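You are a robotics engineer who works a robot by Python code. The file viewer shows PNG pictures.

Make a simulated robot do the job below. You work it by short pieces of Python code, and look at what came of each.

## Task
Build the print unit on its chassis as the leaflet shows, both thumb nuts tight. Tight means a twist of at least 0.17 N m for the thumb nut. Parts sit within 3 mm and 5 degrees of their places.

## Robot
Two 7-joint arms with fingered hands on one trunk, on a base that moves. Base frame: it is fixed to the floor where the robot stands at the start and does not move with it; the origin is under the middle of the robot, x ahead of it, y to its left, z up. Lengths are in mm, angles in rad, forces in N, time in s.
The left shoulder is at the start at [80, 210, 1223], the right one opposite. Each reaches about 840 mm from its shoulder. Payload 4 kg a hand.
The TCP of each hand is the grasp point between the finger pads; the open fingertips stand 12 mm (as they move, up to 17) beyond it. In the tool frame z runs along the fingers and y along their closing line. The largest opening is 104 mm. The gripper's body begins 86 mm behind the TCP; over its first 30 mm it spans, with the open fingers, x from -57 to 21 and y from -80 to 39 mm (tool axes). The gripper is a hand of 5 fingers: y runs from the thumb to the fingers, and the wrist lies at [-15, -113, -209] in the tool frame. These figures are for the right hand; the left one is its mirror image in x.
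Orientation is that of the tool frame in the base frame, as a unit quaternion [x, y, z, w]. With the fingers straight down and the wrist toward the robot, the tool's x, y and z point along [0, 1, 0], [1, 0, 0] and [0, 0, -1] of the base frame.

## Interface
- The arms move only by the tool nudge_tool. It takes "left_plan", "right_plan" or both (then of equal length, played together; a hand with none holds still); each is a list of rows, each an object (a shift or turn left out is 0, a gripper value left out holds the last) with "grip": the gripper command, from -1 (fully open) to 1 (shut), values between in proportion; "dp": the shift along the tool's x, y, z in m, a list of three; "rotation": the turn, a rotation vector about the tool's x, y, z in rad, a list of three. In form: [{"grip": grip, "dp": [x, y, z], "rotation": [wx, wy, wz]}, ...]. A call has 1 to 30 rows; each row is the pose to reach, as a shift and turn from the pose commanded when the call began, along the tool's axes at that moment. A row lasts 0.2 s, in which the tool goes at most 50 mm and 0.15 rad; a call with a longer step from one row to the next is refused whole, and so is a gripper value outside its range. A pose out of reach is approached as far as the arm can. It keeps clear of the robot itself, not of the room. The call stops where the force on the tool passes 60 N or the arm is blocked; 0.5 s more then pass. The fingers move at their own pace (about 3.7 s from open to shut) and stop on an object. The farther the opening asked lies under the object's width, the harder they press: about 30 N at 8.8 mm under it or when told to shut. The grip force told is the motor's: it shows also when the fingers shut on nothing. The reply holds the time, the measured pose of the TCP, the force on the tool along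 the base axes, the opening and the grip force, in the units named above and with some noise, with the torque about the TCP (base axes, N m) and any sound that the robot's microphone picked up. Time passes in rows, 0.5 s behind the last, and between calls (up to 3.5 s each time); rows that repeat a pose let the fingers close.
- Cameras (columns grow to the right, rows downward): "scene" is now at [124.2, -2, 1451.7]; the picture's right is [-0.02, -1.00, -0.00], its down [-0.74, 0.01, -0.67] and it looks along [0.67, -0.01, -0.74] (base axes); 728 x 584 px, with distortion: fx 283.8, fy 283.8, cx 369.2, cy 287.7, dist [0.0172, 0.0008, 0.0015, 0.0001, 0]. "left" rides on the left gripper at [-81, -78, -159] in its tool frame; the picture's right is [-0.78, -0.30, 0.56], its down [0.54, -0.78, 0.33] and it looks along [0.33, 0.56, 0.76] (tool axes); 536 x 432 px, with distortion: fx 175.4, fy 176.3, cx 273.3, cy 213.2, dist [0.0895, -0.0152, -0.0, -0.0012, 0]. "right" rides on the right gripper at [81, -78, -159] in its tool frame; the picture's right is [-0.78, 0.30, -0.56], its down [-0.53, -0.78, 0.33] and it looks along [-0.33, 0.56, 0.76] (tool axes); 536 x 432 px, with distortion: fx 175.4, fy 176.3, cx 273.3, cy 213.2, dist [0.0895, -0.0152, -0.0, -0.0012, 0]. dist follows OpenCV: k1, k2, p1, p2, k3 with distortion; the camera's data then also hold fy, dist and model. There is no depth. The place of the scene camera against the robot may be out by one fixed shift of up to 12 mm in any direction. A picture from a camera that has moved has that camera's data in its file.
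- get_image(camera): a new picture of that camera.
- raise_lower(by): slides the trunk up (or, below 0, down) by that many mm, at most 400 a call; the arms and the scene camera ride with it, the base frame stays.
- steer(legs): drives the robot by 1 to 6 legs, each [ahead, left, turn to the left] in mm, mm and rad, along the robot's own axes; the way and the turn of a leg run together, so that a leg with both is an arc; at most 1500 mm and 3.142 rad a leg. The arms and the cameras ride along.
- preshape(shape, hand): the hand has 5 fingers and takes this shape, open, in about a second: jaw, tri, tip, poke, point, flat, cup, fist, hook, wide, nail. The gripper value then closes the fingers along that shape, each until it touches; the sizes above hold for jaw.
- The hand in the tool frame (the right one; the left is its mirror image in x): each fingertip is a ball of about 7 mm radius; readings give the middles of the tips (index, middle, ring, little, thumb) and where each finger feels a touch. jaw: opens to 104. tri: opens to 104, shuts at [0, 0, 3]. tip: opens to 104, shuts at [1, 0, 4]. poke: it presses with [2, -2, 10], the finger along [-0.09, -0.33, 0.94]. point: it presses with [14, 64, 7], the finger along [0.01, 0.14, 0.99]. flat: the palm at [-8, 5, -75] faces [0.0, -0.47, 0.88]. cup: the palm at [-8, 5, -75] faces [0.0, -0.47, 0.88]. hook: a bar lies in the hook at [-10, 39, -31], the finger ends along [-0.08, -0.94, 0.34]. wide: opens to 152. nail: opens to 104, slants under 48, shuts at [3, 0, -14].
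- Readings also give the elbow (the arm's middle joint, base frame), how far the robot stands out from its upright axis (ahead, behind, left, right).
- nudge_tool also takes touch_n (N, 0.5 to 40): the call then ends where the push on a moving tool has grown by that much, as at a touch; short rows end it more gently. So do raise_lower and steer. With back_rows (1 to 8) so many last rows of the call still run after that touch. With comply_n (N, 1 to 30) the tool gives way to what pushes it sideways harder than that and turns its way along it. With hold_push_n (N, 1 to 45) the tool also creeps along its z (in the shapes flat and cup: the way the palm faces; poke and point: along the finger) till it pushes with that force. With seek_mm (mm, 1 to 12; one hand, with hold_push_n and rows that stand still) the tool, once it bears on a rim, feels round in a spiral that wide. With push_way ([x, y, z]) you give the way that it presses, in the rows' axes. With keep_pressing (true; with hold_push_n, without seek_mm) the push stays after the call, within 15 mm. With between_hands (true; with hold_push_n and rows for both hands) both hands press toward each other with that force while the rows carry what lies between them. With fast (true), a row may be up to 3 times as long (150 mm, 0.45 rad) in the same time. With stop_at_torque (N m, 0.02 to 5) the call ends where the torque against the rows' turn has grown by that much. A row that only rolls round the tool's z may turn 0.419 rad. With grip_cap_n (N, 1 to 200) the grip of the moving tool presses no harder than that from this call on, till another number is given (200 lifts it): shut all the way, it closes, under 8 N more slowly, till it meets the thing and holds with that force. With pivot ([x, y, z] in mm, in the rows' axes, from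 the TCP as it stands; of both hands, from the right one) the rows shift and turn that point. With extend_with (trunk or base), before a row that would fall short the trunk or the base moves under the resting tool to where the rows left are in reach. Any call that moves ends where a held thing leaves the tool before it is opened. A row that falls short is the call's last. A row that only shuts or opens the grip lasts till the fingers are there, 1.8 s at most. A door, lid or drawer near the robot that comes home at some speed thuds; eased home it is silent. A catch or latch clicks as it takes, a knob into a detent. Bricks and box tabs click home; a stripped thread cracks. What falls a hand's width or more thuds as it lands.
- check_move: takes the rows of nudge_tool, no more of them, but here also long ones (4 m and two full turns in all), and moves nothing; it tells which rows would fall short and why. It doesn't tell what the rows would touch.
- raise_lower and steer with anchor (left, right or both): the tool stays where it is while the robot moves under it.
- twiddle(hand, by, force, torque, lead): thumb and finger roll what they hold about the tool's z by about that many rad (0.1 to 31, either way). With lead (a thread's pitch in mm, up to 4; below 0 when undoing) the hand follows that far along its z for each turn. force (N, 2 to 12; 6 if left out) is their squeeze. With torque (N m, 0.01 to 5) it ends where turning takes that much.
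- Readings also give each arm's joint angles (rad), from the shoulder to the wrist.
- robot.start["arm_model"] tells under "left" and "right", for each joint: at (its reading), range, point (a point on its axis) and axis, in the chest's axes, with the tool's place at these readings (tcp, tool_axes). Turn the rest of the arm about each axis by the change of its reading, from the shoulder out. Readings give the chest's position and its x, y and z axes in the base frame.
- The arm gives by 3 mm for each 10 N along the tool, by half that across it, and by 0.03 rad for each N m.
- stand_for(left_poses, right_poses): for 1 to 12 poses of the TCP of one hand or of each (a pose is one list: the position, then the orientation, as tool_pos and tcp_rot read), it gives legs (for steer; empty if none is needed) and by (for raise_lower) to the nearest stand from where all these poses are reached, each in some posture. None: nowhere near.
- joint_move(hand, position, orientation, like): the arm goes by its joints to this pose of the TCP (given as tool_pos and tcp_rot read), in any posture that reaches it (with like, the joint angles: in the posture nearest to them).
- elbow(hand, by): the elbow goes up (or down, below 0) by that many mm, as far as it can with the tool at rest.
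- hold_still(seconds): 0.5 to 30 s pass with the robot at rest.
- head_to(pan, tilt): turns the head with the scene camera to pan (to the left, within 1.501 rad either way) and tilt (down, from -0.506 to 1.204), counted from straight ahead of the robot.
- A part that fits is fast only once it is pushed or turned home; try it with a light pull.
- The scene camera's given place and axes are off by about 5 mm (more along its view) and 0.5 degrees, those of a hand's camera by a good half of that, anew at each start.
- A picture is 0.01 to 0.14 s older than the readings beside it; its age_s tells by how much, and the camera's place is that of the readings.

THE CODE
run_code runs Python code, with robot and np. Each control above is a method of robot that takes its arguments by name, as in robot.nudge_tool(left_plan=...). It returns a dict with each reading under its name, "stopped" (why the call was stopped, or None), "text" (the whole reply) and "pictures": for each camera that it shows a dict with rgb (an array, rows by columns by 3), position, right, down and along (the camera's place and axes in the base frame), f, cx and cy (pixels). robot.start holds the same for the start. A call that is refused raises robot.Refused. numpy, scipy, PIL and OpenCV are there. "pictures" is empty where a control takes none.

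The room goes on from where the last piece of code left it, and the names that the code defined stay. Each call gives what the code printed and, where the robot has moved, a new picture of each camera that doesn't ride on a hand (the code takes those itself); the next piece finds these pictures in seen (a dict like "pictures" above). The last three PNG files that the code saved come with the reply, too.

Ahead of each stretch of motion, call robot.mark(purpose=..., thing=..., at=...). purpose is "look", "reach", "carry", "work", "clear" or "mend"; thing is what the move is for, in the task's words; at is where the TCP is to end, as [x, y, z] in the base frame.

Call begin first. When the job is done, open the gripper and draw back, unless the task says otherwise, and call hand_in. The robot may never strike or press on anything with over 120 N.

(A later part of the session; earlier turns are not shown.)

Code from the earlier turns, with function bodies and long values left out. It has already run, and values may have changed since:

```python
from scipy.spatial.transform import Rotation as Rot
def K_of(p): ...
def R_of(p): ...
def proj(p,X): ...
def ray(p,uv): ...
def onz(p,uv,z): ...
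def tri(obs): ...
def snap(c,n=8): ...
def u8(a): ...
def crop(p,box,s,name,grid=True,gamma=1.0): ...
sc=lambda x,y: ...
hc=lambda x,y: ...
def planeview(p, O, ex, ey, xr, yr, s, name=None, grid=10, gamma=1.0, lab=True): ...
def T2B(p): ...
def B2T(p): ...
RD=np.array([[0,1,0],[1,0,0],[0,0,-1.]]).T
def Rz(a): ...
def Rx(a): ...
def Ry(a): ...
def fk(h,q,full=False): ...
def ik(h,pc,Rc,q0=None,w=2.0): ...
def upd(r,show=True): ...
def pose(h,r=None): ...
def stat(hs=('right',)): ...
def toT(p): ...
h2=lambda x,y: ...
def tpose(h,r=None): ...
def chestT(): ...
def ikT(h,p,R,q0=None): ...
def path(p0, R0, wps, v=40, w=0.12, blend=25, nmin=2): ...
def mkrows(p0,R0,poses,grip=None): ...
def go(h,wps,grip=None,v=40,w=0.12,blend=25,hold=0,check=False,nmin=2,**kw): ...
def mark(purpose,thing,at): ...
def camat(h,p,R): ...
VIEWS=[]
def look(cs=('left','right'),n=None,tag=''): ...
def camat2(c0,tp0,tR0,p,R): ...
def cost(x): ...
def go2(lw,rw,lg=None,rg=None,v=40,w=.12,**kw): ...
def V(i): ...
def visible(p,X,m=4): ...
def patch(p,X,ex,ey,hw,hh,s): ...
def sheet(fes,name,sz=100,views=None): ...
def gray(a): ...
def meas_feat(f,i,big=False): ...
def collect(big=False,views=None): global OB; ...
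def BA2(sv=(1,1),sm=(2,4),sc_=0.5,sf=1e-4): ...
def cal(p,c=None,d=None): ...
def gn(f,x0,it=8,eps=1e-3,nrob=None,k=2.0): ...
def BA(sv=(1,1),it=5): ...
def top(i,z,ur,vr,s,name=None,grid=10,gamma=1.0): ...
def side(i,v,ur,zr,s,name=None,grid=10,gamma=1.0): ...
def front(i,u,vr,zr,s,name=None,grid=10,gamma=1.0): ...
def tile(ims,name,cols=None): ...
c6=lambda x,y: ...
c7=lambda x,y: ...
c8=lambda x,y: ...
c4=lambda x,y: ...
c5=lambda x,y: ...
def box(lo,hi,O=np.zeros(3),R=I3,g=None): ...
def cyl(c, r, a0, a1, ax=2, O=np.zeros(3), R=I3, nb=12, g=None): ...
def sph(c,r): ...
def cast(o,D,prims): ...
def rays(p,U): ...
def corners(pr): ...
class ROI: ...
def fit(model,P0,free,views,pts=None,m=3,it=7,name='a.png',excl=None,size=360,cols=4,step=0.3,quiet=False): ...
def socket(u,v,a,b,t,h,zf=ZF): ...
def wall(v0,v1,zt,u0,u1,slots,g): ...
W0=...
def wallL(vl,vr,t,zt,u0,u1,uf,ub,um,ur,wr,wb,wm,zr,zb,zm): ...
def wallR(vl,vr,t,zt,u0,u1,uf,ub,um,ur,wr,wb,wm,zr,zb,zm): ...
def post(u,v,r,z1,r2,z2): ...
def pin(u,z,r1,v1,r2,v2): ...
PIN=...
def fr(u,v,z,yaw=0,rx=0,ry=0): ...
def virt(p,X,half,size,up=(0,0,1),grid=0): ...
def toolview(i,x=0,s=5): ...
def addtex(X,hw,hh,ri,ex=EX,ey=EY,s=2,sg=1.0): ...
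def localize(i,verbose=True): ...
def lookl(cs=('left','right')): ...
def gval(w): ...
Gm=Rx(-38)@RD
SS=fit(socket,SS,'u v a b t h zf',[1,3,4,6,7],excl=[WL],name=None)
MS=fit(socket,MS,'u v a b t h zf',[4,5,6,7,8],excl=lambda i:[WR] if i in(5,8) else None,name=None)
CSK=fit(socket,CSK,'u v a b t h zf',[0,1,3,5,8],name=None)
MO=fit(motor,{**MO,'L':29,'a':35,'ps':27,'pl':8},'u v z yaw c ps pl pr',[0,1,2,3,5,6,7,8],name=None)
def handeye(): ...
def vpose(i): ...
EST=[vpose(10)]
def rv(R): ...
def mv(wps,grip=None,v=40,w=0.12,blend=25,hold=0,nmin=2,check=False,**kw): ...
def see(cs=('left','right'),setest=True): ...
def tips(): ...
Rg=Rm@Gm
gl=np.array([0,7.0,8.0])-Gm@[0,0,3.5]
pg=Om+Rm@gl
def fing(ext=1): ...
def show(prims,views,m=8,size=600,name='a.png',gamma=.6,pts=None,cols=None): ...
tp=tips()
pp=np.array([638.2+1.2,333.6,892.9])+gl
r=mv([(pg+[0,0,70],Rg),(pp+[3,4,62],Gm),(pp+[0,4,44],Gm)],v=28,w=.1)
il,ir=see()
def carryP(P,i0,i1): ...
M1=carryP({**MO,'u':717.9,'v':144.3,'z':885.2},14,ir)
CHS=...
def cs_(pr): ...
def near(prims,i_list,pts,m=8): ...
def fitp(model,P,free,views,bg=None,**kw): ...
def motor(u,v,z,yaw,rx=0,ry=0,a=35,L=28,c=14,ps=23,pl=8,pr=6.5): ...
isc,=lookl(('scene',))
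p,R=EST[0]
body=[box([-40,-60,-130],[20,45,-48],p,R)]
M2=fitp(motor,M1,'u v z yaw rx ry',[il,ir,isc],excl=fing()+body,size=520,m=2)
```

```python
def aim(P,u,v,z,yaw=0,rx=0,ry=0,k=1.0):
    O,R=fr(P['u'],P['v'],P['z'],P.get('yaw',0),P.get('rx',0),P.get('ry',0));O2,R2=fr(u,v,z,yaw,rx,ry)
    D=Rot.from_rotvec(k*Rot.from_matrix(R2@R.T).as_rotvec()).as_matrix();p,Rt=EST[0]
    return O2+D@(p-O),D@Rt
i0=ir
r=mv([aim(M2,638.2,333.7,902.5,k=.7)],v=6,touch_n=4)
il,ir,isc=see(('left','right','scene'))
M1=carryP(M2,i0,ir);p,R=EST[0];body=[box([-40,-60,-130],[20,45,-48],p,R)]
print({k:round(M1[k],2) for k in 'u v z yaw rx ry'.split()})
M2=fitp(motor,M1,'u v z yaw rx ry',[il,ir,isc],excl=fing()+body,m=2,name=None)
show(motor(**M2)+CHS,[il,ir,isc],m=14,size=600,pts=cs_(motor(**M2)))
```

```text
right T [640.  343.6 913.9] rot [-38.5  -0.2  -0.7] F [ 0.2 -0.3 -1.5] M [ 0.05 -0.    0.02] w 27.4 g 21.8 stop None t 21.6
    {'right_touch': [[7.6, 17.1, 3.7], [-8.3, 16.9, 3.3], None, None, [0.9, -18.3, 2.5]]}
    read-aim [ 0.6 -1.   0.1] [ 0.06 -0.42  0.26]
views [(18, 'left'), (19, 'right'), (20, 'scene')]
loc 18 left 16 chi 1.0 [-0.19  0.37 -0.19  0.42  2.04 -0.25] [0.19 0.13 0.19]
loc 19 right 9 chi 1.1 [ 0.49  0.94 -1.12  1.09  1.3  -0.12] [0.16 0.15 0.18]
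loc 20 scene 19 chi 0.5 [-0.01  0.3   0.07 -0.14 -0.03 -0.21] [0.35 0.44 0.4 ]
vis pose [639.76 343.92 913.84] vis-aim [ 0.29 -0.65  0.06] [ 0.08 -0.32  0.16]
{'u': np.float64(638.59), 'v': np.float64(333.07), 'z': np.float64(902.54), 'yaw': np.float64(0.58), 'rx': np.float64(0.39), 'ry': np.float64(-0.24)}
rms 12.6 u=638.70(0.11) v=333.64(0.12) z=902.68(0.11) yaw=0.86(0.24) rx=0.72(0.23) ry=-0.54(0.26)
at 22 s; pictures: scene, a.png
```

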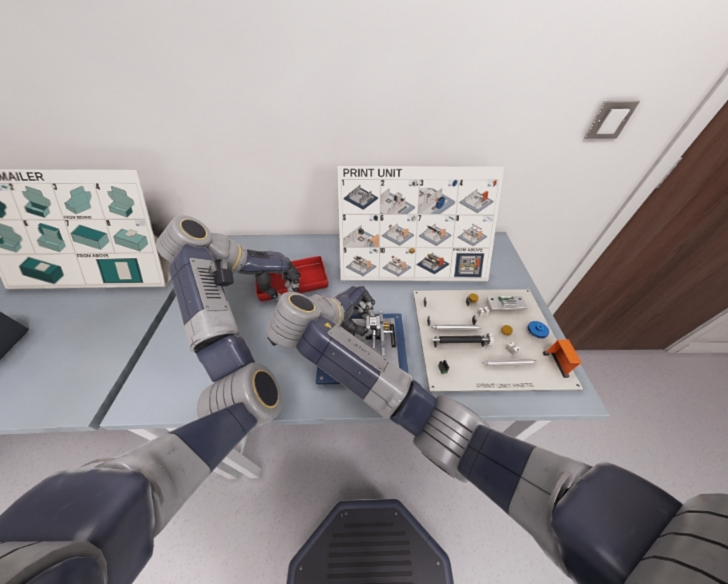

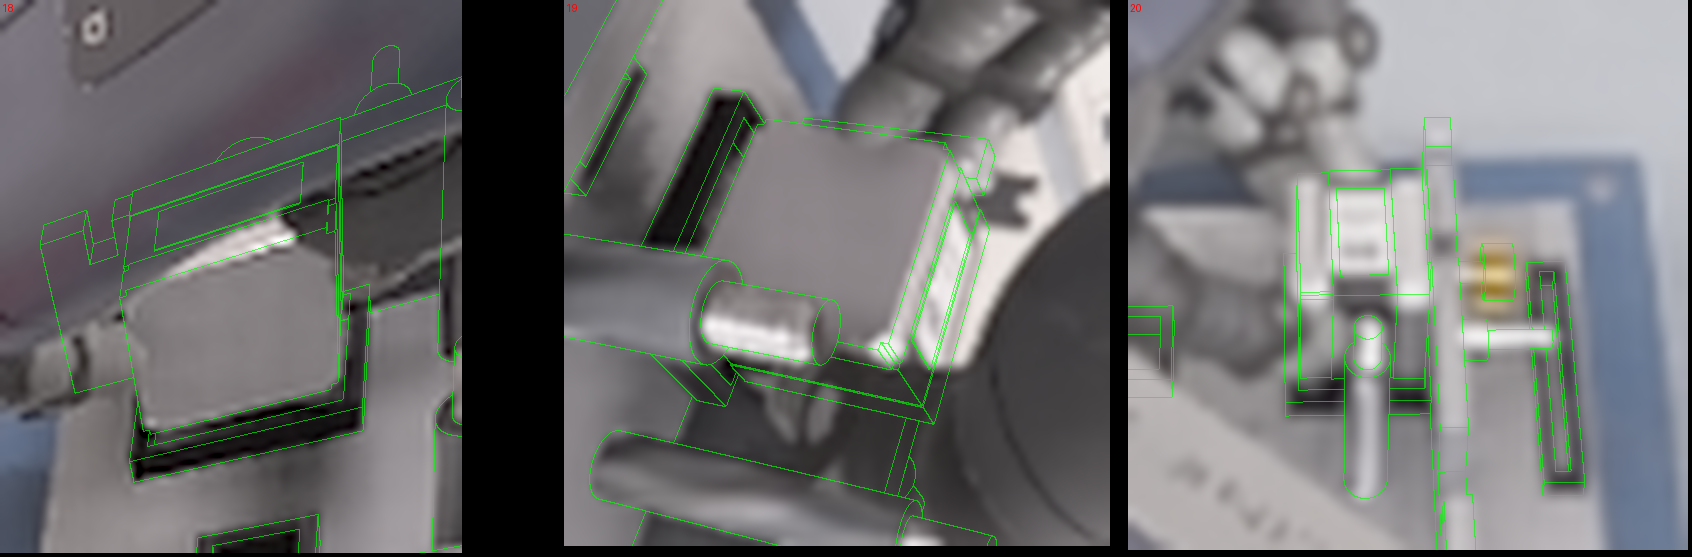

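```python
i0=ir
t=aim(M2,638.25,333.75,890.8,k=.7)
mark('work','motor',t[0])
r=mv([t],v=1.6,touch_n=8)
print(r['right_fingertips'])
def resee(model,P,cs=('left','right','scene'),free='u v z yaw rx ry',size=560,m=14,**kw):
    global i0,ids
    ids=see(cs);ir=[i for i in ids if VIEWS[i]['cam']=='right'][0]
    P=carryP(P,i0,ir);i0=ir;p,R=EST[0];body=[box([-40,-60,-130],[20,45,-48],p,R)]
    print('pred',' '.join('%s=%.2f'%(k,P[k]) for k in 'u v z yaw rx ry'.split()))
    P=fitp(model,P,free,ids,excl=fing()+body,m=2,name=None,**kw)
    show(model(**P)+CHS,ids,m=m,size=size,pts=cs_(model(**P)));return P
M2=resee(motor,M2)
```

```text
right T [640.1 345.2 910.6] rot [-38.9  -0.2  -1.1] F [ 0.1 -0.5  1.8] M [0.02 0.   0.03] w 27.6 g 22.0 stop stopped in row 7 (right hand): the force on the tool changed by as much as was asked; the commanded pose now lies on the row's line, as far along as the tool got t 23.5
    {'right_touch': [[7.9, 16.9, 4.6], [-8.4, 16.7, 4.2], None, None, [0.2, -17.7, 3.3]], 'stopped in row 7 (right hand)': "the force on the tool changed by as much as was asked; the commanded pose now lies on the row's line, as far along as the tool got"}
    read-aim [0.6 1.1 8.7] [ 0.13 -0.62  0.4 ]
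[[7.4, 20.8, 3.9], [-7.6, 21.9, 4.0], [-25.2, -3.9, -64.9], [-37.1, -6.3, -71.3], [0.2, -23.2, 3.9]]
views [(21, 'left'), (22, 'right'), (23, 'scene')]
loc 21 left 15 chi 0.9 [ 0.08  0.38 -0.56  0.28  2.24 -0.47] [0.18 0.12 0.21]
loc 22 right 8 chi 1.1 [ 0.59 -0.36 -0.73  0.41  1.7  -0.18] [0.16 0.16 0.18]
loc 23 scene 19 chi 0.6 [ 0.23  0.42 -0.07 -0.16  0.07 -0.23] [0.36 0.44 0.4 ]
vis pose [640.23 344.58 910.56] vis-aim [ 0.17 -0.65 -0.04] [ 0.   -0.11 -0.13]
pred u=639.17 v=334.24 z=899.46 yaw=0.52 rx=0.35 ry=-0.89
rms 10.3 u=638.28(0.09) v=333.87(0.07) z=899.03(0.13) yaw=0.03(0.16) rx=1.58(0.13) ry=-0.15(0.28)
at 24 s; pictures: scene, a.png
```

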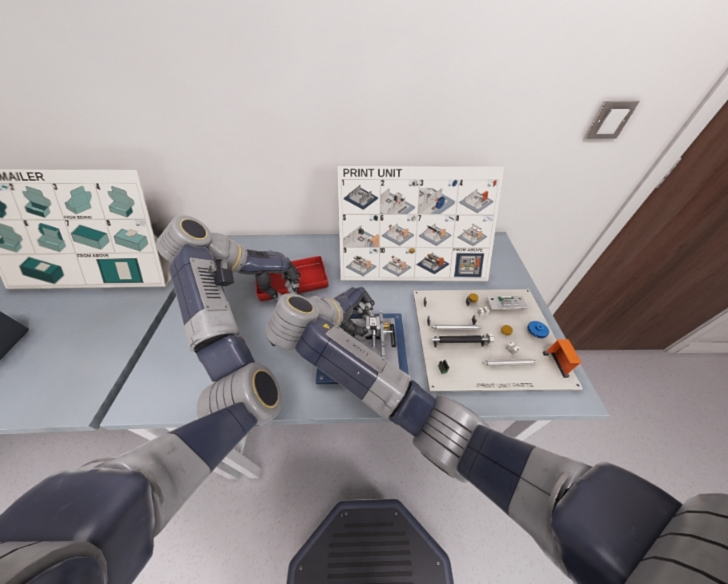

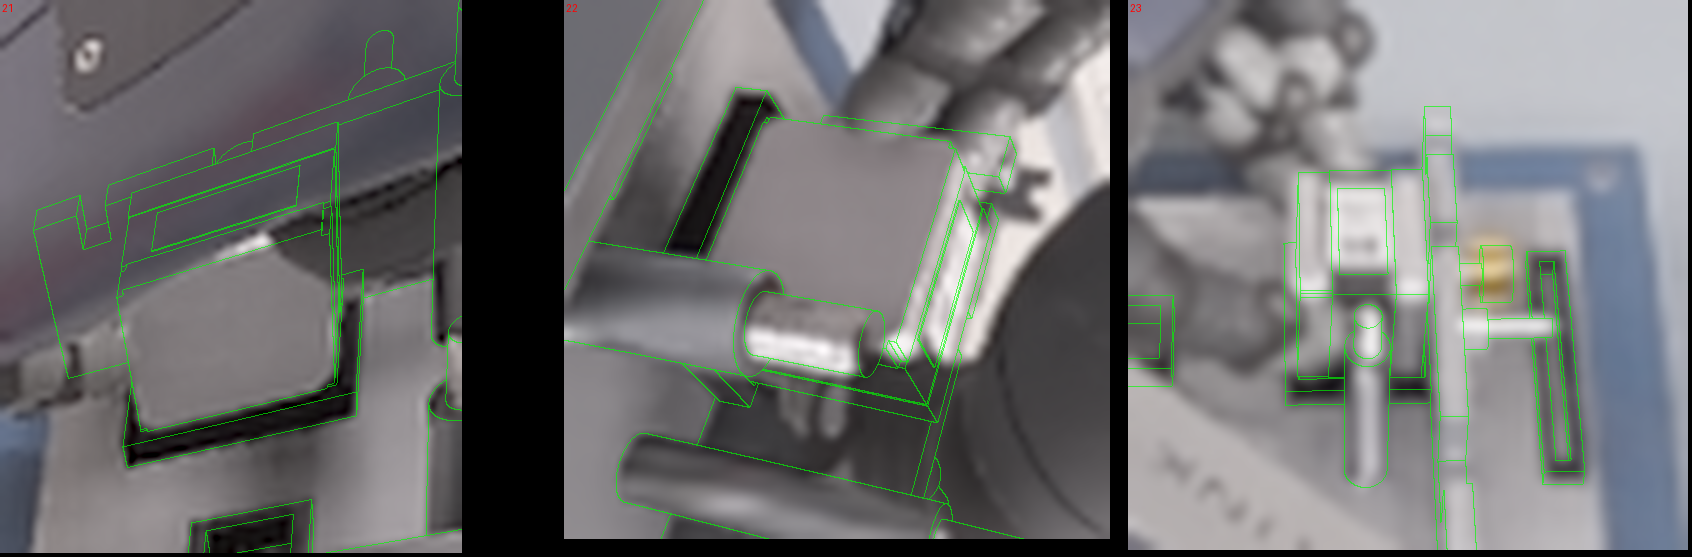

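```python
def way(d=(0,0,-1)): return [float(x) for x in EST[0][1].T@np.array(d,float)]
r=mv(None,hold=4,hold_push_n=12,seek_mm=2,push_way=way())
print(r['right_fingertips'])
M2=resee(motor,M2)
```

```text
right T [640.  343.2 903.5] rot [-40.1  -0.1  -1.9] F [-0.  -0.5  2.1] M [-0.02  0.06  0.07] w 27.4 g 22.0 stop stopped in row 5 (right hand): it sank and bears again, or is held from two sides; the commanded pose is now the measured one t 27.9
    {'left_mean force': [0.0, 0.06, -0.04], 'right_mean force': [0.0, -0.2, 3.64], 'right_touch': [[8.3, 17.2, 4.6], [-9.1, 17.7, 3.9], None, None, [-0.5, -18.4, 2.9]], 'the right tool went since the first touch': [0.1, -1.2, -7.5], 'heard': 'snap', 'stopped in row 5 (right hand)': 'it sank and bears again, or is held from two sides; the commanded pose is now the measured one'}
    read-aim [-0.2 -1.4 -7.1] [-1.19 -0.07 -0.61]
[[7.4, 20.8, 3.9], [-8.7, 21.3, 4.0], [-25.2, -3.9, -64.9], [-37.1, -6.3, -71.3], [0.2, -23.2, 3.9]]
views [(24, 'left'), (25, 'right'), (26, 'scene')]
loc 24 left 17 chi 2.6 [ 0.12  0.52 -0.71  0.15  1.36 -0.81] [0.18 0.11 0.13]
loc 25 right 8 chi 1.3 [ 1.51 -0.21  0.57  1.28 -1.64 -0.55] [0.16 0.15 0.17]
loc 26 scene 19 chi 0.6 [ 0.18  0.42 -0.01 -0.11  0.08 -0.33] [0.36 0.44 0.4 ]
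vis pose [640.53 343.14 902.83] vis-aim [ 0.52 -0.06 -0.67] [-0.06  0.03 -0.06]
pred u=638.45 v=332.20 z=891.53 yaw=-0.65 rx=0.33 ry=-0.20
rms 11.7 u=638.44(0.20) v=332.26(0.19) z=891.36(0.29) yaw=-1.01(0.34) rx=0.44(0.36) ry=0.23(0.46)
at 28 s; pictures: scene, a.png
```

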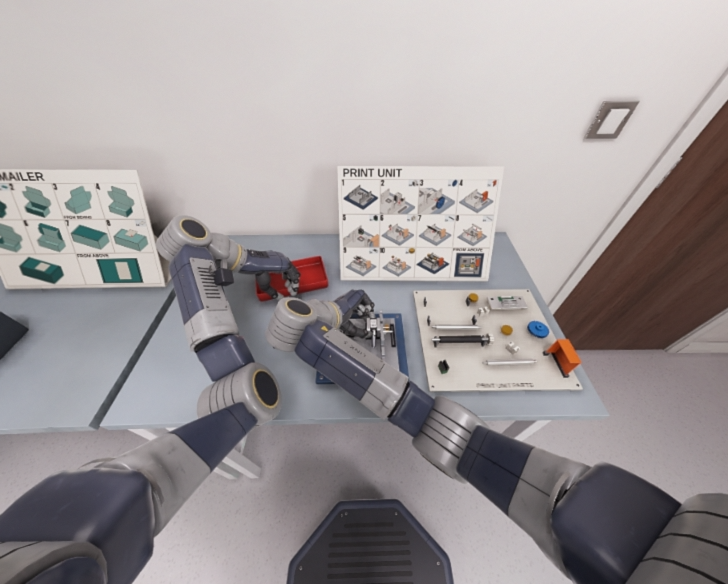

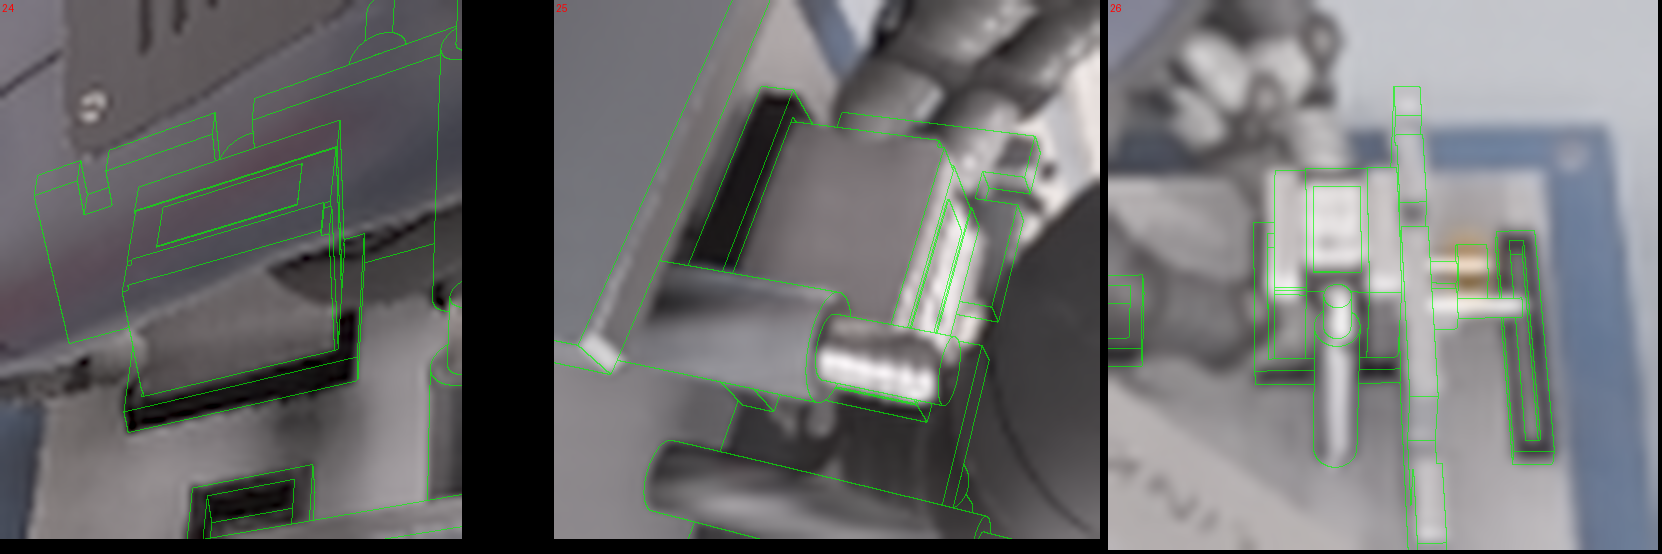

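```python
p,R=EST[0]
r=mv([(p+[0,0,3],R)],v=1,touch_n=5,hold=0)
def gear(u,v,z,yaw=0,rx=0,ry=0,r=22,t=6,rh=7.5,th=12,ri=2.8):
    O,R=fr(u,v,z,yaw,rx,ry)
    return [cyl([0,0],r,0,t,2,O,R),cyl([0,0],rh,t,th,2,O,R,8),cyl([0,0],ri,t,th+.02,2,O,R,1)]
GE=fit(gear,dict(u=637,v=-59,z=868,yaw=0,rx=0,ry=0,r=22,t=7,rh=7.5,th=14,ri=2.8),'u v z r t rh th ri',[0,1,2,5,6,8,17,20],size=330,it=12)
tile([crop(VIEWS[0],(410,280,455,340),9,None),crop(VIEWS[2],(130,235,195,295),9,None),crop(VIEWS[5],(245,365,300,432),8,None),crop(VIEWS[17],(530,325,595,385),9,None),crop(VIEWS[6],(410,0,470,60),9,None),crop(VIEWS[12],(240,300,400,432),4,None)],'b.png',3)
```

```text
right T [639.8 344.1 903.1] rot [-40.1   0.2  -1.9] F [-0.2 -1.7 -3.3] M [0.01 0.09 0.03] w 27.3 g 22.2 stop None t 29.1
    {'right_touch': [[7.1, 16.7, 4.0], [-8.6, 16.7, 3.5], None, None, [0.1, -18.2, 3.4]]}
    read-aim [-0.8  0.9 -2.7] [ 0.04  0.27 -0.05]
rms 17.5 u=637.87(0.06) v=-60.96(0.09) z=868.86(0.12) r=24.34(0.05) t=8.47(0.14) rh=9.10(0.11) th=13.96(0.12) ri=3.65(0.30)
at 29 s; pictures: scene, a.png, b.png
```

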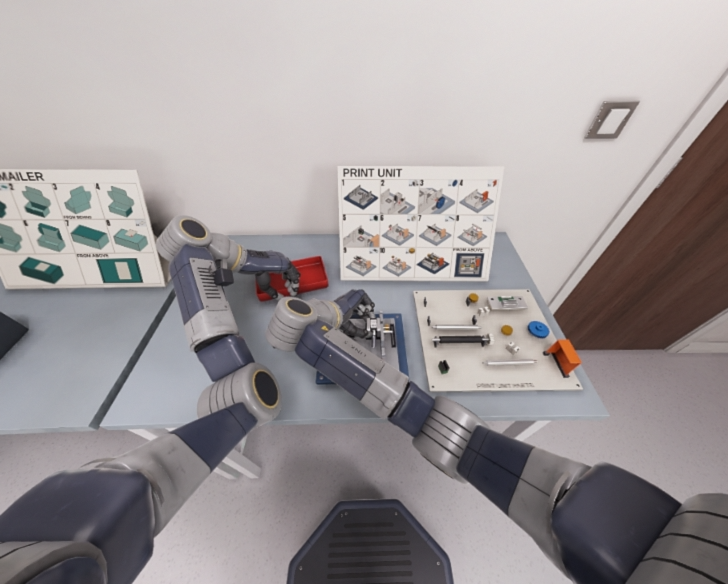

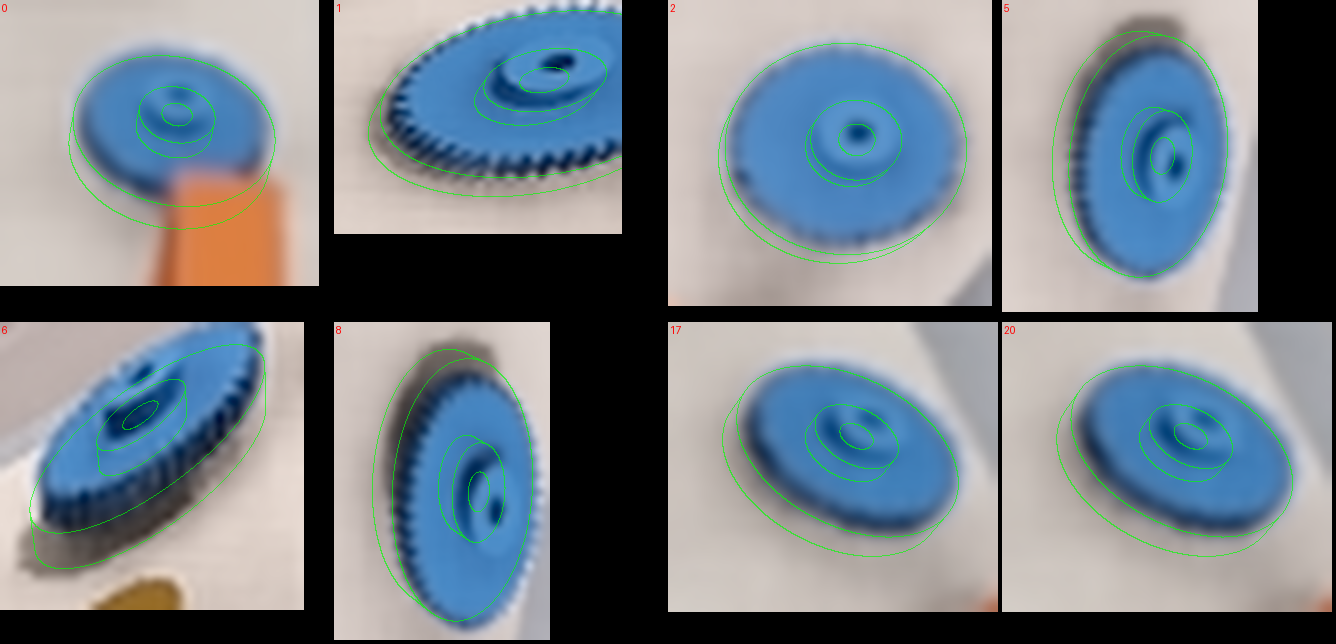

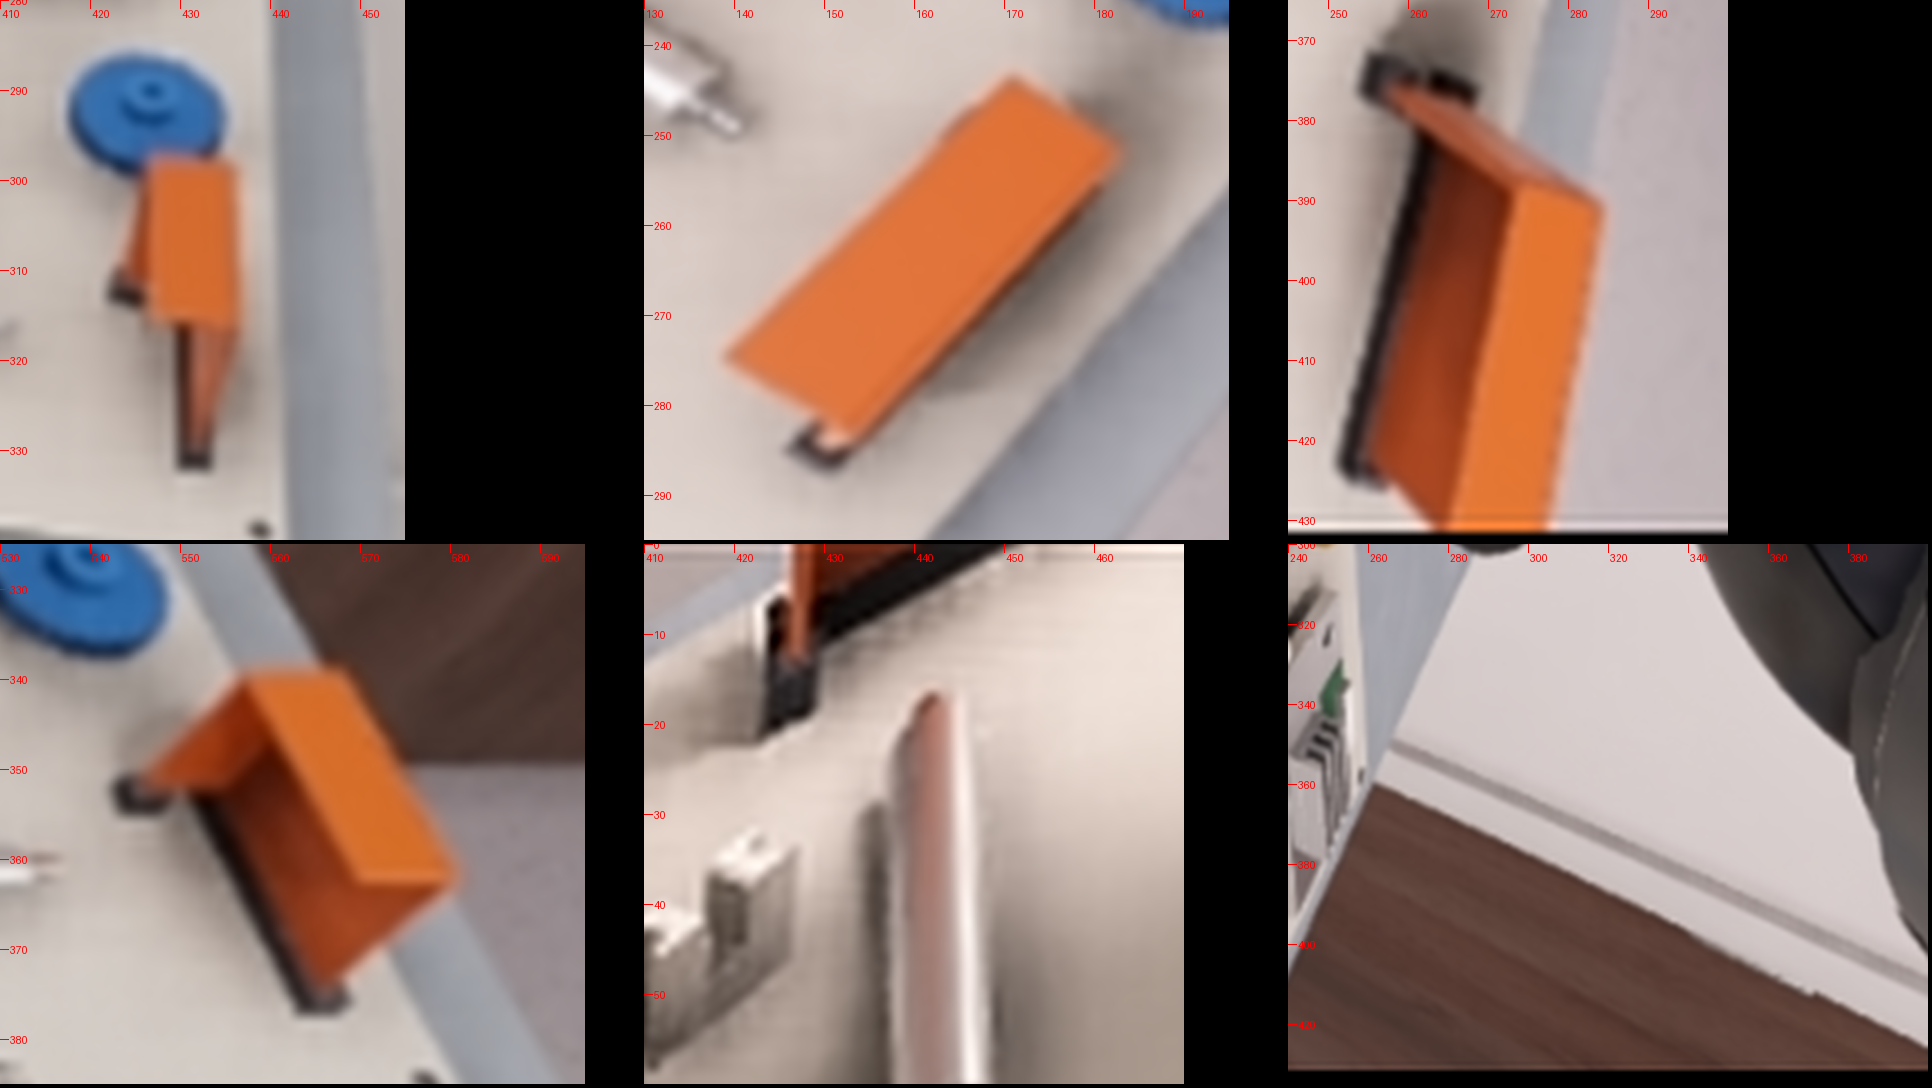

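```python
GE=fit(gear,dict(u=637,v=-59,z=874,yaw=0,rx=0,ry=0,r=22.5,t=6,rh=7.5,th=14,ri=2.8),'u v z r t rh th ri',[1,2,5,6,8,17],size=330,it=12,name=None);ims=fit.ims
def cover(u,v,z,yaw=0,rx=0,ry=0,L=55,H=63,W=22,t=3,zb=8):
    O,R=fr(u,v,z,yaw,rx,ry)   # origin: middle of the plate's lower edge
    return [box([-L/2,-t/2,0],[L/2,t/2,H],O,R,g=20),box([-L/2,-t/2,H-t],[L/2,W-t/2,H+.01],O,R,g=21),box([L/2-t,t/2,zb],[L/2,W-t/2,H-t],O,R,g=22)]
print(tri([(V(0),(426,298)),(V(2),(170.8,243.2)),(V(5),(273,388.3)),(V(17),(557,339.3))]))
print(tri([(V(0),(436.3,316.5)),(V(2),(152.3,283.2)),(V(17),(581,362.3))]))
tile(ims,'a.png',3)
```

```text
rms 17.3 u=637.16(0.05) v=-60.22(0.07) z=872.26(0.13) r=21.94(0.02) t=11.58(0.13) rh=8.00(0.09) th=18.61(0.15) ri=2.51(0.13)
(array([577.528, -54.458, 928.411]), [array([ 0.4, -0.2]), array([-0.9,  0.1]), array([ 0.5, -0.6]), array([-0.2,  0.3])])
(array([524.295, -76.716, 929.526]), [array([-0.1, -0.2]), array([0.2, 0.2]), array([-0. ,  0.2])])
at 29 s; pictures: a.png
```

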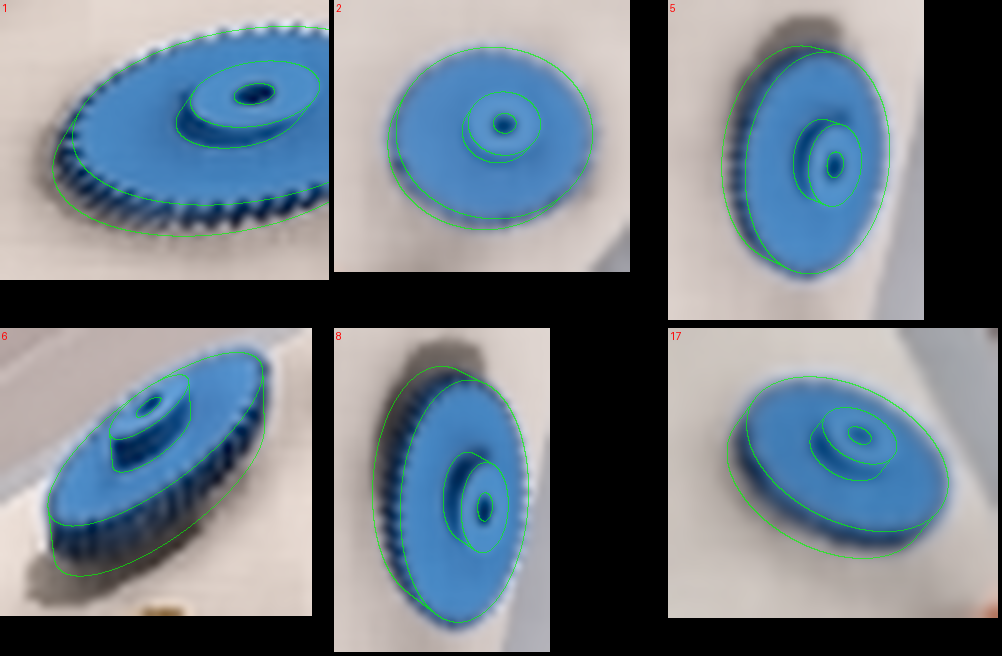

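```python
Gg=Rx(-42)@RD;Gp=Rx(48)@RD
pgg=np.array([637.2,-60.2,881.3])-Gg@[0.5,0,3.5]
p,R=EST[0]
mv([(p+[2,16,45],R),([640,250,985],Gg),(pgg+[0,30,70],Gg),(pgg,Gg),(pgg+[0,20,70],Gg),([615,270,960],Gp),([615,298,912],Gp)],check=True)
mark('clear','motor',p+[2,16,45])
EST[0]=(p-[0,0,1],R)
r=mv(None,grip=gval(38));print(r['right_fingertips'])
mark('reach','blue gear',pgg)
r=mv([(p+[2,16,50],R),([640,250,990],Gg),(pgg+[0,25,62],Gg)],grip=lambda p:gval(38 if p[2]<945 and p[1]>200 else 104),v=36)
r=upd(robot.preshape(shape='tip',hand='right'));print(r['right_fingertips'])
ir,=see(('right',))
crop(VIEWS[ir],(0,100,400,432),3.4,'a.png',gamma=.8)
```

```text
Traceback (most recent call last):
  File "code33", line 5, in <module>
    mv([(p+[2,16,45],R),([640,250,985],Gg),(pgg+[0,30,70],Gg),(pgg,Gg),(pgg+[0,20,70],Gg),([615,270,960],Gp),([615,298,912],Gp)],check=True)
    ~~^^^^^^^^^^^^^^^^^^^^^^^^^^^^^^^^^^^^^^^^^^^^^^^^^^^^^^^^^^^^^^^^^^^^^^^^^^^^^^^^^^^^^^^^^^^^^^^^^^^^^^^^^^^^^^^^^^^^^^^^^^^^^^^^^^^^^^
  File "code22", line 22, in mv
    if check: print(len(rows),robot.check_move(right_plan=rows)['text'].split('\n')[0]);return
                              ~~~~~~~~~~~~~~~~^^^^^^^^^^^^^^^^^
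Refused: the rows must be a list of 1 to 30 entries
at 29 s; pictures: none, as the robot has not moved
```

```python
def chk(wps):
    t=robot.check_move(right_plan=mkrows(*EST[0],[(np.asarray(a,float),b) for a,b in wps]))['text'];print(t.split('\nright fingertips')[0]);return t.startswith('every row')
p,R=EST[0]
assert chk([(p+[2,16,45],R),([640,250,985],Gg),(pgg+[0,30,70],Gg),(pgg,Gg),(pgg+[0,20,70],Gg),([615,270,960],Gp),([615,298,912],Gp)])
mark('clear','motor',p+[2,16,45])
r=mv(None,grip=gval(38));print(r['right_fingertips'])
mark('reach','blue gear',pgg)
r=mv([(p+[2,16,50],R),([640,250,990],Gg),(pgg+[0,25,62],Gg)],grip=lambda p:gval(38 if p[2]<945 and p[1]>200 else 104),v=36)
r=upd(robot.preshape(shape='tip',hand='right'));print(r['right_fingertips'])
ir,=see(('right',))
crop(VIEWS[ir],(0,100,400,432),3.4,'a.png',gamma=.8)
```

```text
every row is in reach
right T [641.6 344.  905.1] rot [-40.1   0.   -2. ] F [-0.6  0.1  0.7] M [ 0.01 -0.03  0.03] w 37.7 g 0.1 stop None t 30.4
    {'left_mean force': [-0.08, 0.02, 0.16], 'right_mean force': [-0.01, -0.39, -1.26]}
    read-aim [ 1.1  0.8 -0.7] [ 0.02  0.09 -0.07]
[[7.9, 25.9, 4.5], [-8.1, 26.0, 4.1], [-25.4, -7.0, -59.2], [-37.4, -8.0, -64.9], [-0.6, -27.0, 3.2]]
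right T [637.3 -33.4 944.3] rot [-41.6  -0.1  -0. ] F [ 0.6 -0.3  0.6] M [ 0.01 -0.03  0.  ] w 97.5 g 0.0 stop None t 33.7
    read-aim [ 0.1 -0.1 -1.9] [ 0.35 -0.09  0.03]
right T [637.7 -33.8 944.6] rot [-41.7  -0.2  -0. ] F [-1.1  0.4 -0.2] M [ 0.02 -0.04  0.03] w 92.8 g 0.2 stop None t 34.6
[[-1.0, 57.7, 2.0], [-9.1, -3.9, -46.1], [-25.2, -7.0, -55.2], [-36.3, -8.3, -61.8], [0.5, -58.8, 2.3]]
views [(27, 'right')]
loc 27 right 3 chi 0.3 [-0.24 -0.09 -0.3  -0.11  0.34  0.13] [0.32 0.2  0.22]
vis pose [636.98 -33.69 944.64] vis-aim [-0.22 -0.46 -1.6 ] [ 0.22 -0.12 -0.01]
at 36 s; pictures: scene, a.png
```

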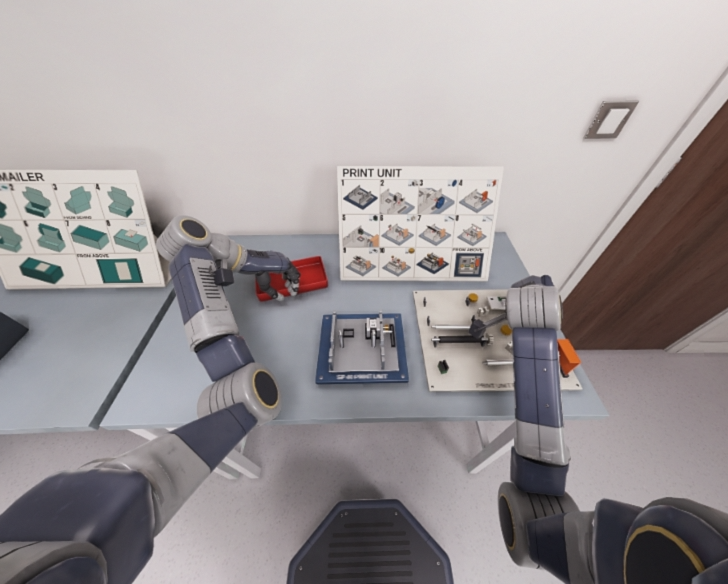

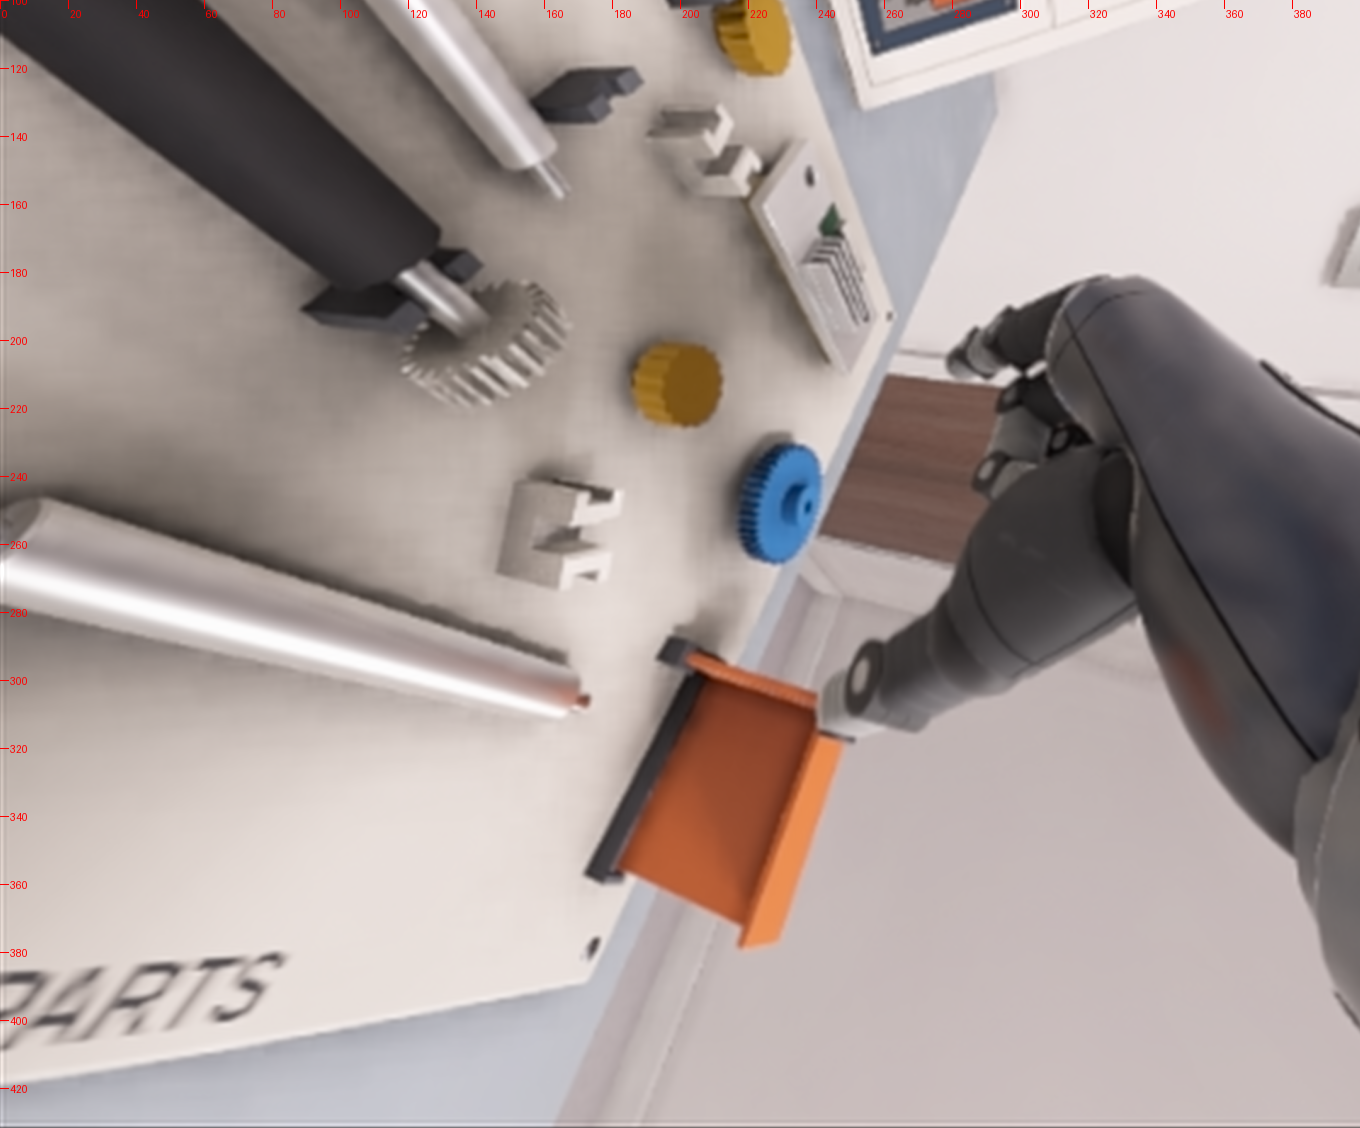

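```python
GE=fit(gear,{**GE,'z':876.8,'t':7,'th':14},'u v z r t rh th ri',[2,5,8,27],size=330,it=8,name='b.png',m=2)
pgg=np.array([GE['u'],GE['v'],GE['z']+GE['t']-2.6])-Gg@[0,0,3.3]
r=mv([(pgg+[0,6,18],Gg)],grip=gval(54),v=9);print(r['right_fingertips'])
ir,=see(('right',))
tp=tips();show([sph(tp[k],7) for k in (0,4)]+gear(**GE),[ir],size=750,m=20)
G1=fit(gear,GE,'u z',[ir],excl=fing(),name=None,m=2)
```

```text
rms 15.0 u=637.07(0.05) v=-60.76(0.11) z=872.21(0.17) r=22.45(0.06) t=11.13(0.18) rh=7.95(0.14) th=18.49(0.21) ri=2.28(0.31)
right T [638.3 -50.1 901.6] rot [-42.1   0.1   0.1] F [-0.3  0.6  0.1] M [-0.02 -0.01 -0.01] w 52.8 g 0.1 stop None t 39.6
    read-aim [1.2 2.4 0.4] [-0.07  0.13  0.02]
[[-0.3, 34.4, 4.6], [-8.8, -4.1, -46.9], [-25.2, -7.0, -55.2], [-36.3, -8.3, -61.8], [0.0, -35.0, 2.8]]
views [(28, 'right')]
few features 28
vis pose [636.46 -51.35 900.92] vis-aim [-0.61  1.2  -0.28] [-0.16  0.12 -0.  ]
rms 22.1 u=636.14(0.18) z=871.93(0.11)
at 40 s; pictures: scene, b.png, a.png
```

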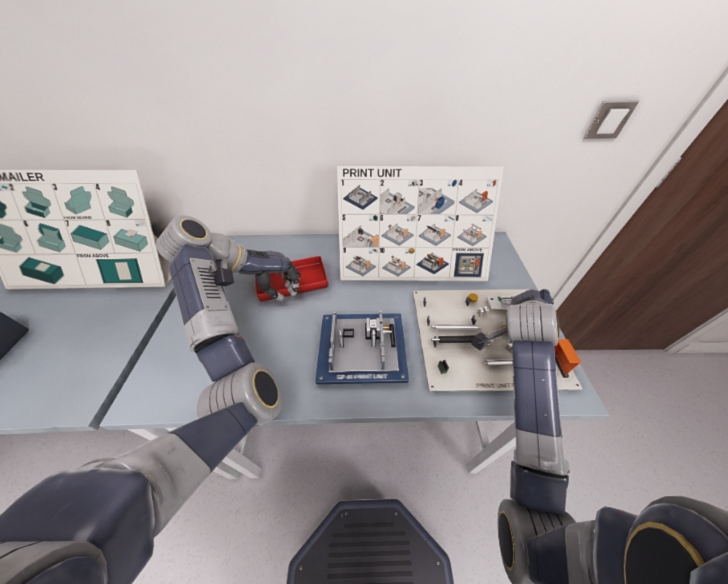

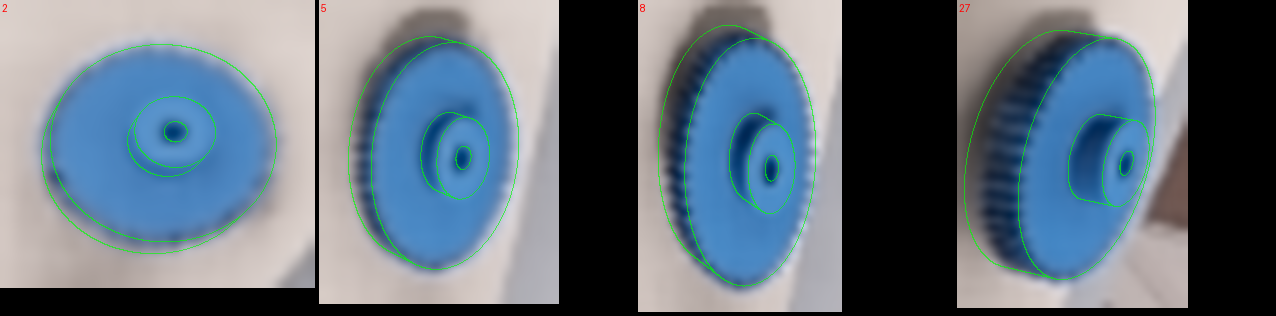

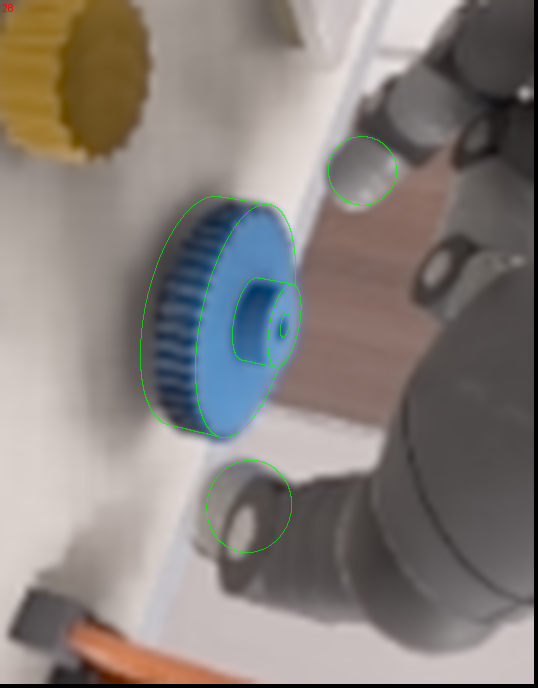

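```python
GE={**GE,'z':875.4,'t':8,'th':15.3,'v':-60.5}
EST[0]=(np.array([637.6,-51.3,901.3]),EST[0][1])
pgg=np.array([637.1,-60.5,880.6])-Gg@[0,0,3.6]
r=mv([(pgg,Gg)],grip=gval(51),v=8)
r=mv(None,grip=1,hold=1,grip_cap_n=20);print(r['right_fingertips'])
ir,=see(('right',),False)
tp=tips();show([sph(tp[k],7) for k in (0,4)]+gear(**GE),[ir],size=750,m=20)
```

```text
right T [635.5 -57.5 882.6] rot [-42.1   0.1   0.1] F [-0.3  0.6 -0.5] M [ 0.02 -0.02  0.01] w 51.9 g 0.0 stop None t 40.8
    read-aim [-1.6  0.6 -0.7] [-0.07  0.13  0.02]
right T [635.8 -57.  882.9] rot [-42.1   0.1   0.1] F [1.7 1.4 0.5] M [ 0.06 -0.02 -0.03] w 36.6 g 19.7 stop None t 42.5
    {'left_mean force': [0.03, -0.02, -0.02], 'right_mean force': [0.7, 0.27, 0.06], 'right_touch': [[-0.1, 22.2, 3.9], None, None, None, [0.4, -19.2, 3.1]]}
    read-aim [-1.3  1.  -0.4] [-0.07  0.13  0.02]
[[-0.3, 25.6, 4.0], [-8.9, -4.1, -53.4], [-25.2, -6.4, -62.0], [-36.0, -8.3, -67.1], [0.8, -24.9, 3.4]]
views [(29, 'right')]
few features 29
vis pose [636.58 -58.56 882.05] vis-aim [-0.52 -0.47 -1.22] [-0.09  0.09  0.11]
at 43 s; pictures: scene, a.png
```

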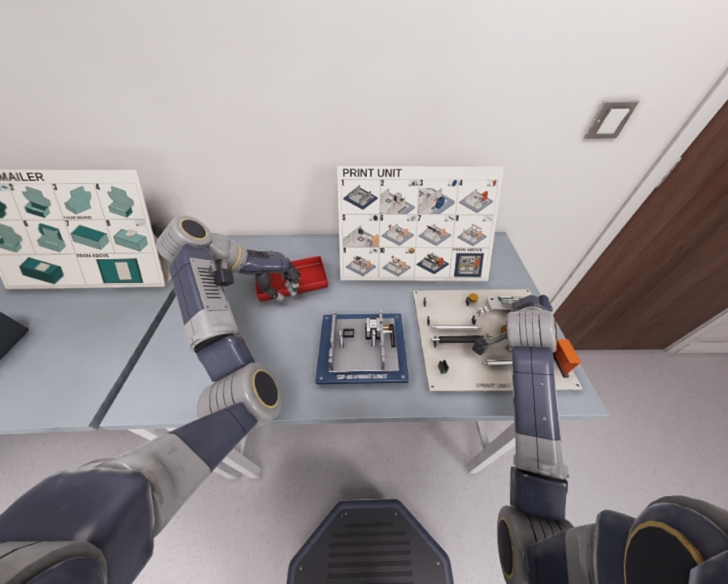

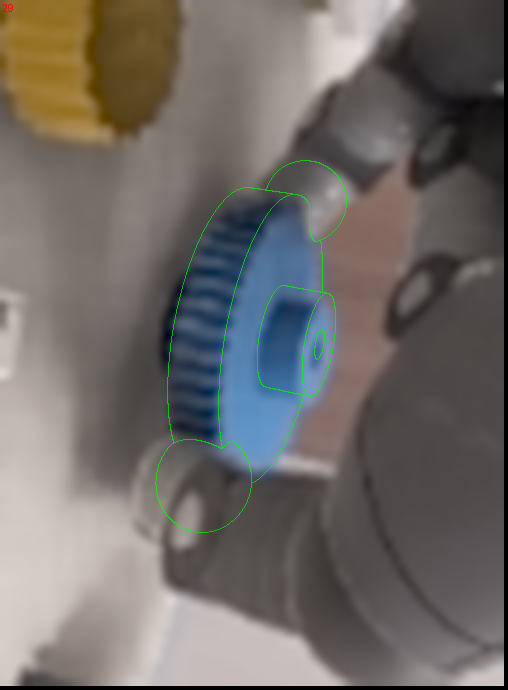

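```python
G1={**GE,'u':637.1,'yaw':0,'rx':0,'ry':0};e0=EST[0]
t=aim(G1,615.4,282,910,rx=90)
mark('carry','blue gear',t[0]+[0,23,0])
r=mv([(pgg+[0,0,35],Gg),(pgg+[0,50,85],Rx(-25)@RD),(t[0]+[0,-25,45],t[1]),t],v=28,w=.11,blend=20)
print(r['right_fingertips'])
MOT=motor(**{**MO,'u':638.3,'v':333.3,'z':892.7,'yaw':0});CHS+=[a[:5]+(None,) for a in MOT]
i0=e0
ids=see(('left','right','scene'));G1=carryP(G1,e0,ids[1]);i0=ids[1];print(G1)
show(gear(**G1)+CHS,ids,m=14,size=600,pts=cs_(gear(**G1)))
```

```text
right T [615.3 274.1 913.4] rot [48.1  0.2 -0. ] F [-0.9  0.1  1.3] M [ 0.02 -0.02  0.  ] w 35.7 g 19.8 stop None t 47.5
    {'right_touch': [[-0.8, 22.0, 5.5], None, None, None, [-0.4, -20.2, 2.6]]}
    read-aim [-0.1 -0.   1. ] [0.06 0.19 0.03]
[[-0.3, 25.6, 4.0], [-9.4, -3.2, -59.4], [-25.6, -3.9, -66.4], [-37.4, -4.8, -70.6], [0.8, -24.9, 3.4]]
views [(30, 'left'), (31, 'right'), (32, 'scene')]
loc 30 left 20 chi 1.1 [-0.41  1.4  -0.08 -0.84  0.16  0.98] [0.16 0.08 0.11]
loc 31 right 12 chi 1.3 [ 0.86  1.39 -1.85 -0.99 -1.09  1.53] [0.13 0.12 0.14]
loc 32 scene 24 chi 0.9 [-0.01  0.16 -0.07 -0.13 -0.05  0.02] [0.26 0.32 0.4 ]
vis pose [615.44 274.7  910.85] vis-aim [ 0.04  0.58 -1.56] [-0.01  0.25  0.09]
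{'u': np.float64(615.4165840206805), 'v': np.float64(282.5793486075786), 'z': np.float64(908.4422361858886), 'yaw': np.float64(-0.2527351540995639), 'rx': np.float64(89.98614203462802), 'ry': np.float64(0.09257719791611509), 'r': 22.448428348852655, 't': 8, 'rh': 7.952133276708458, 'th': 15.3, 'ri': 2.2769024057667804}
at 47 s; pictures: scene, a.png
```

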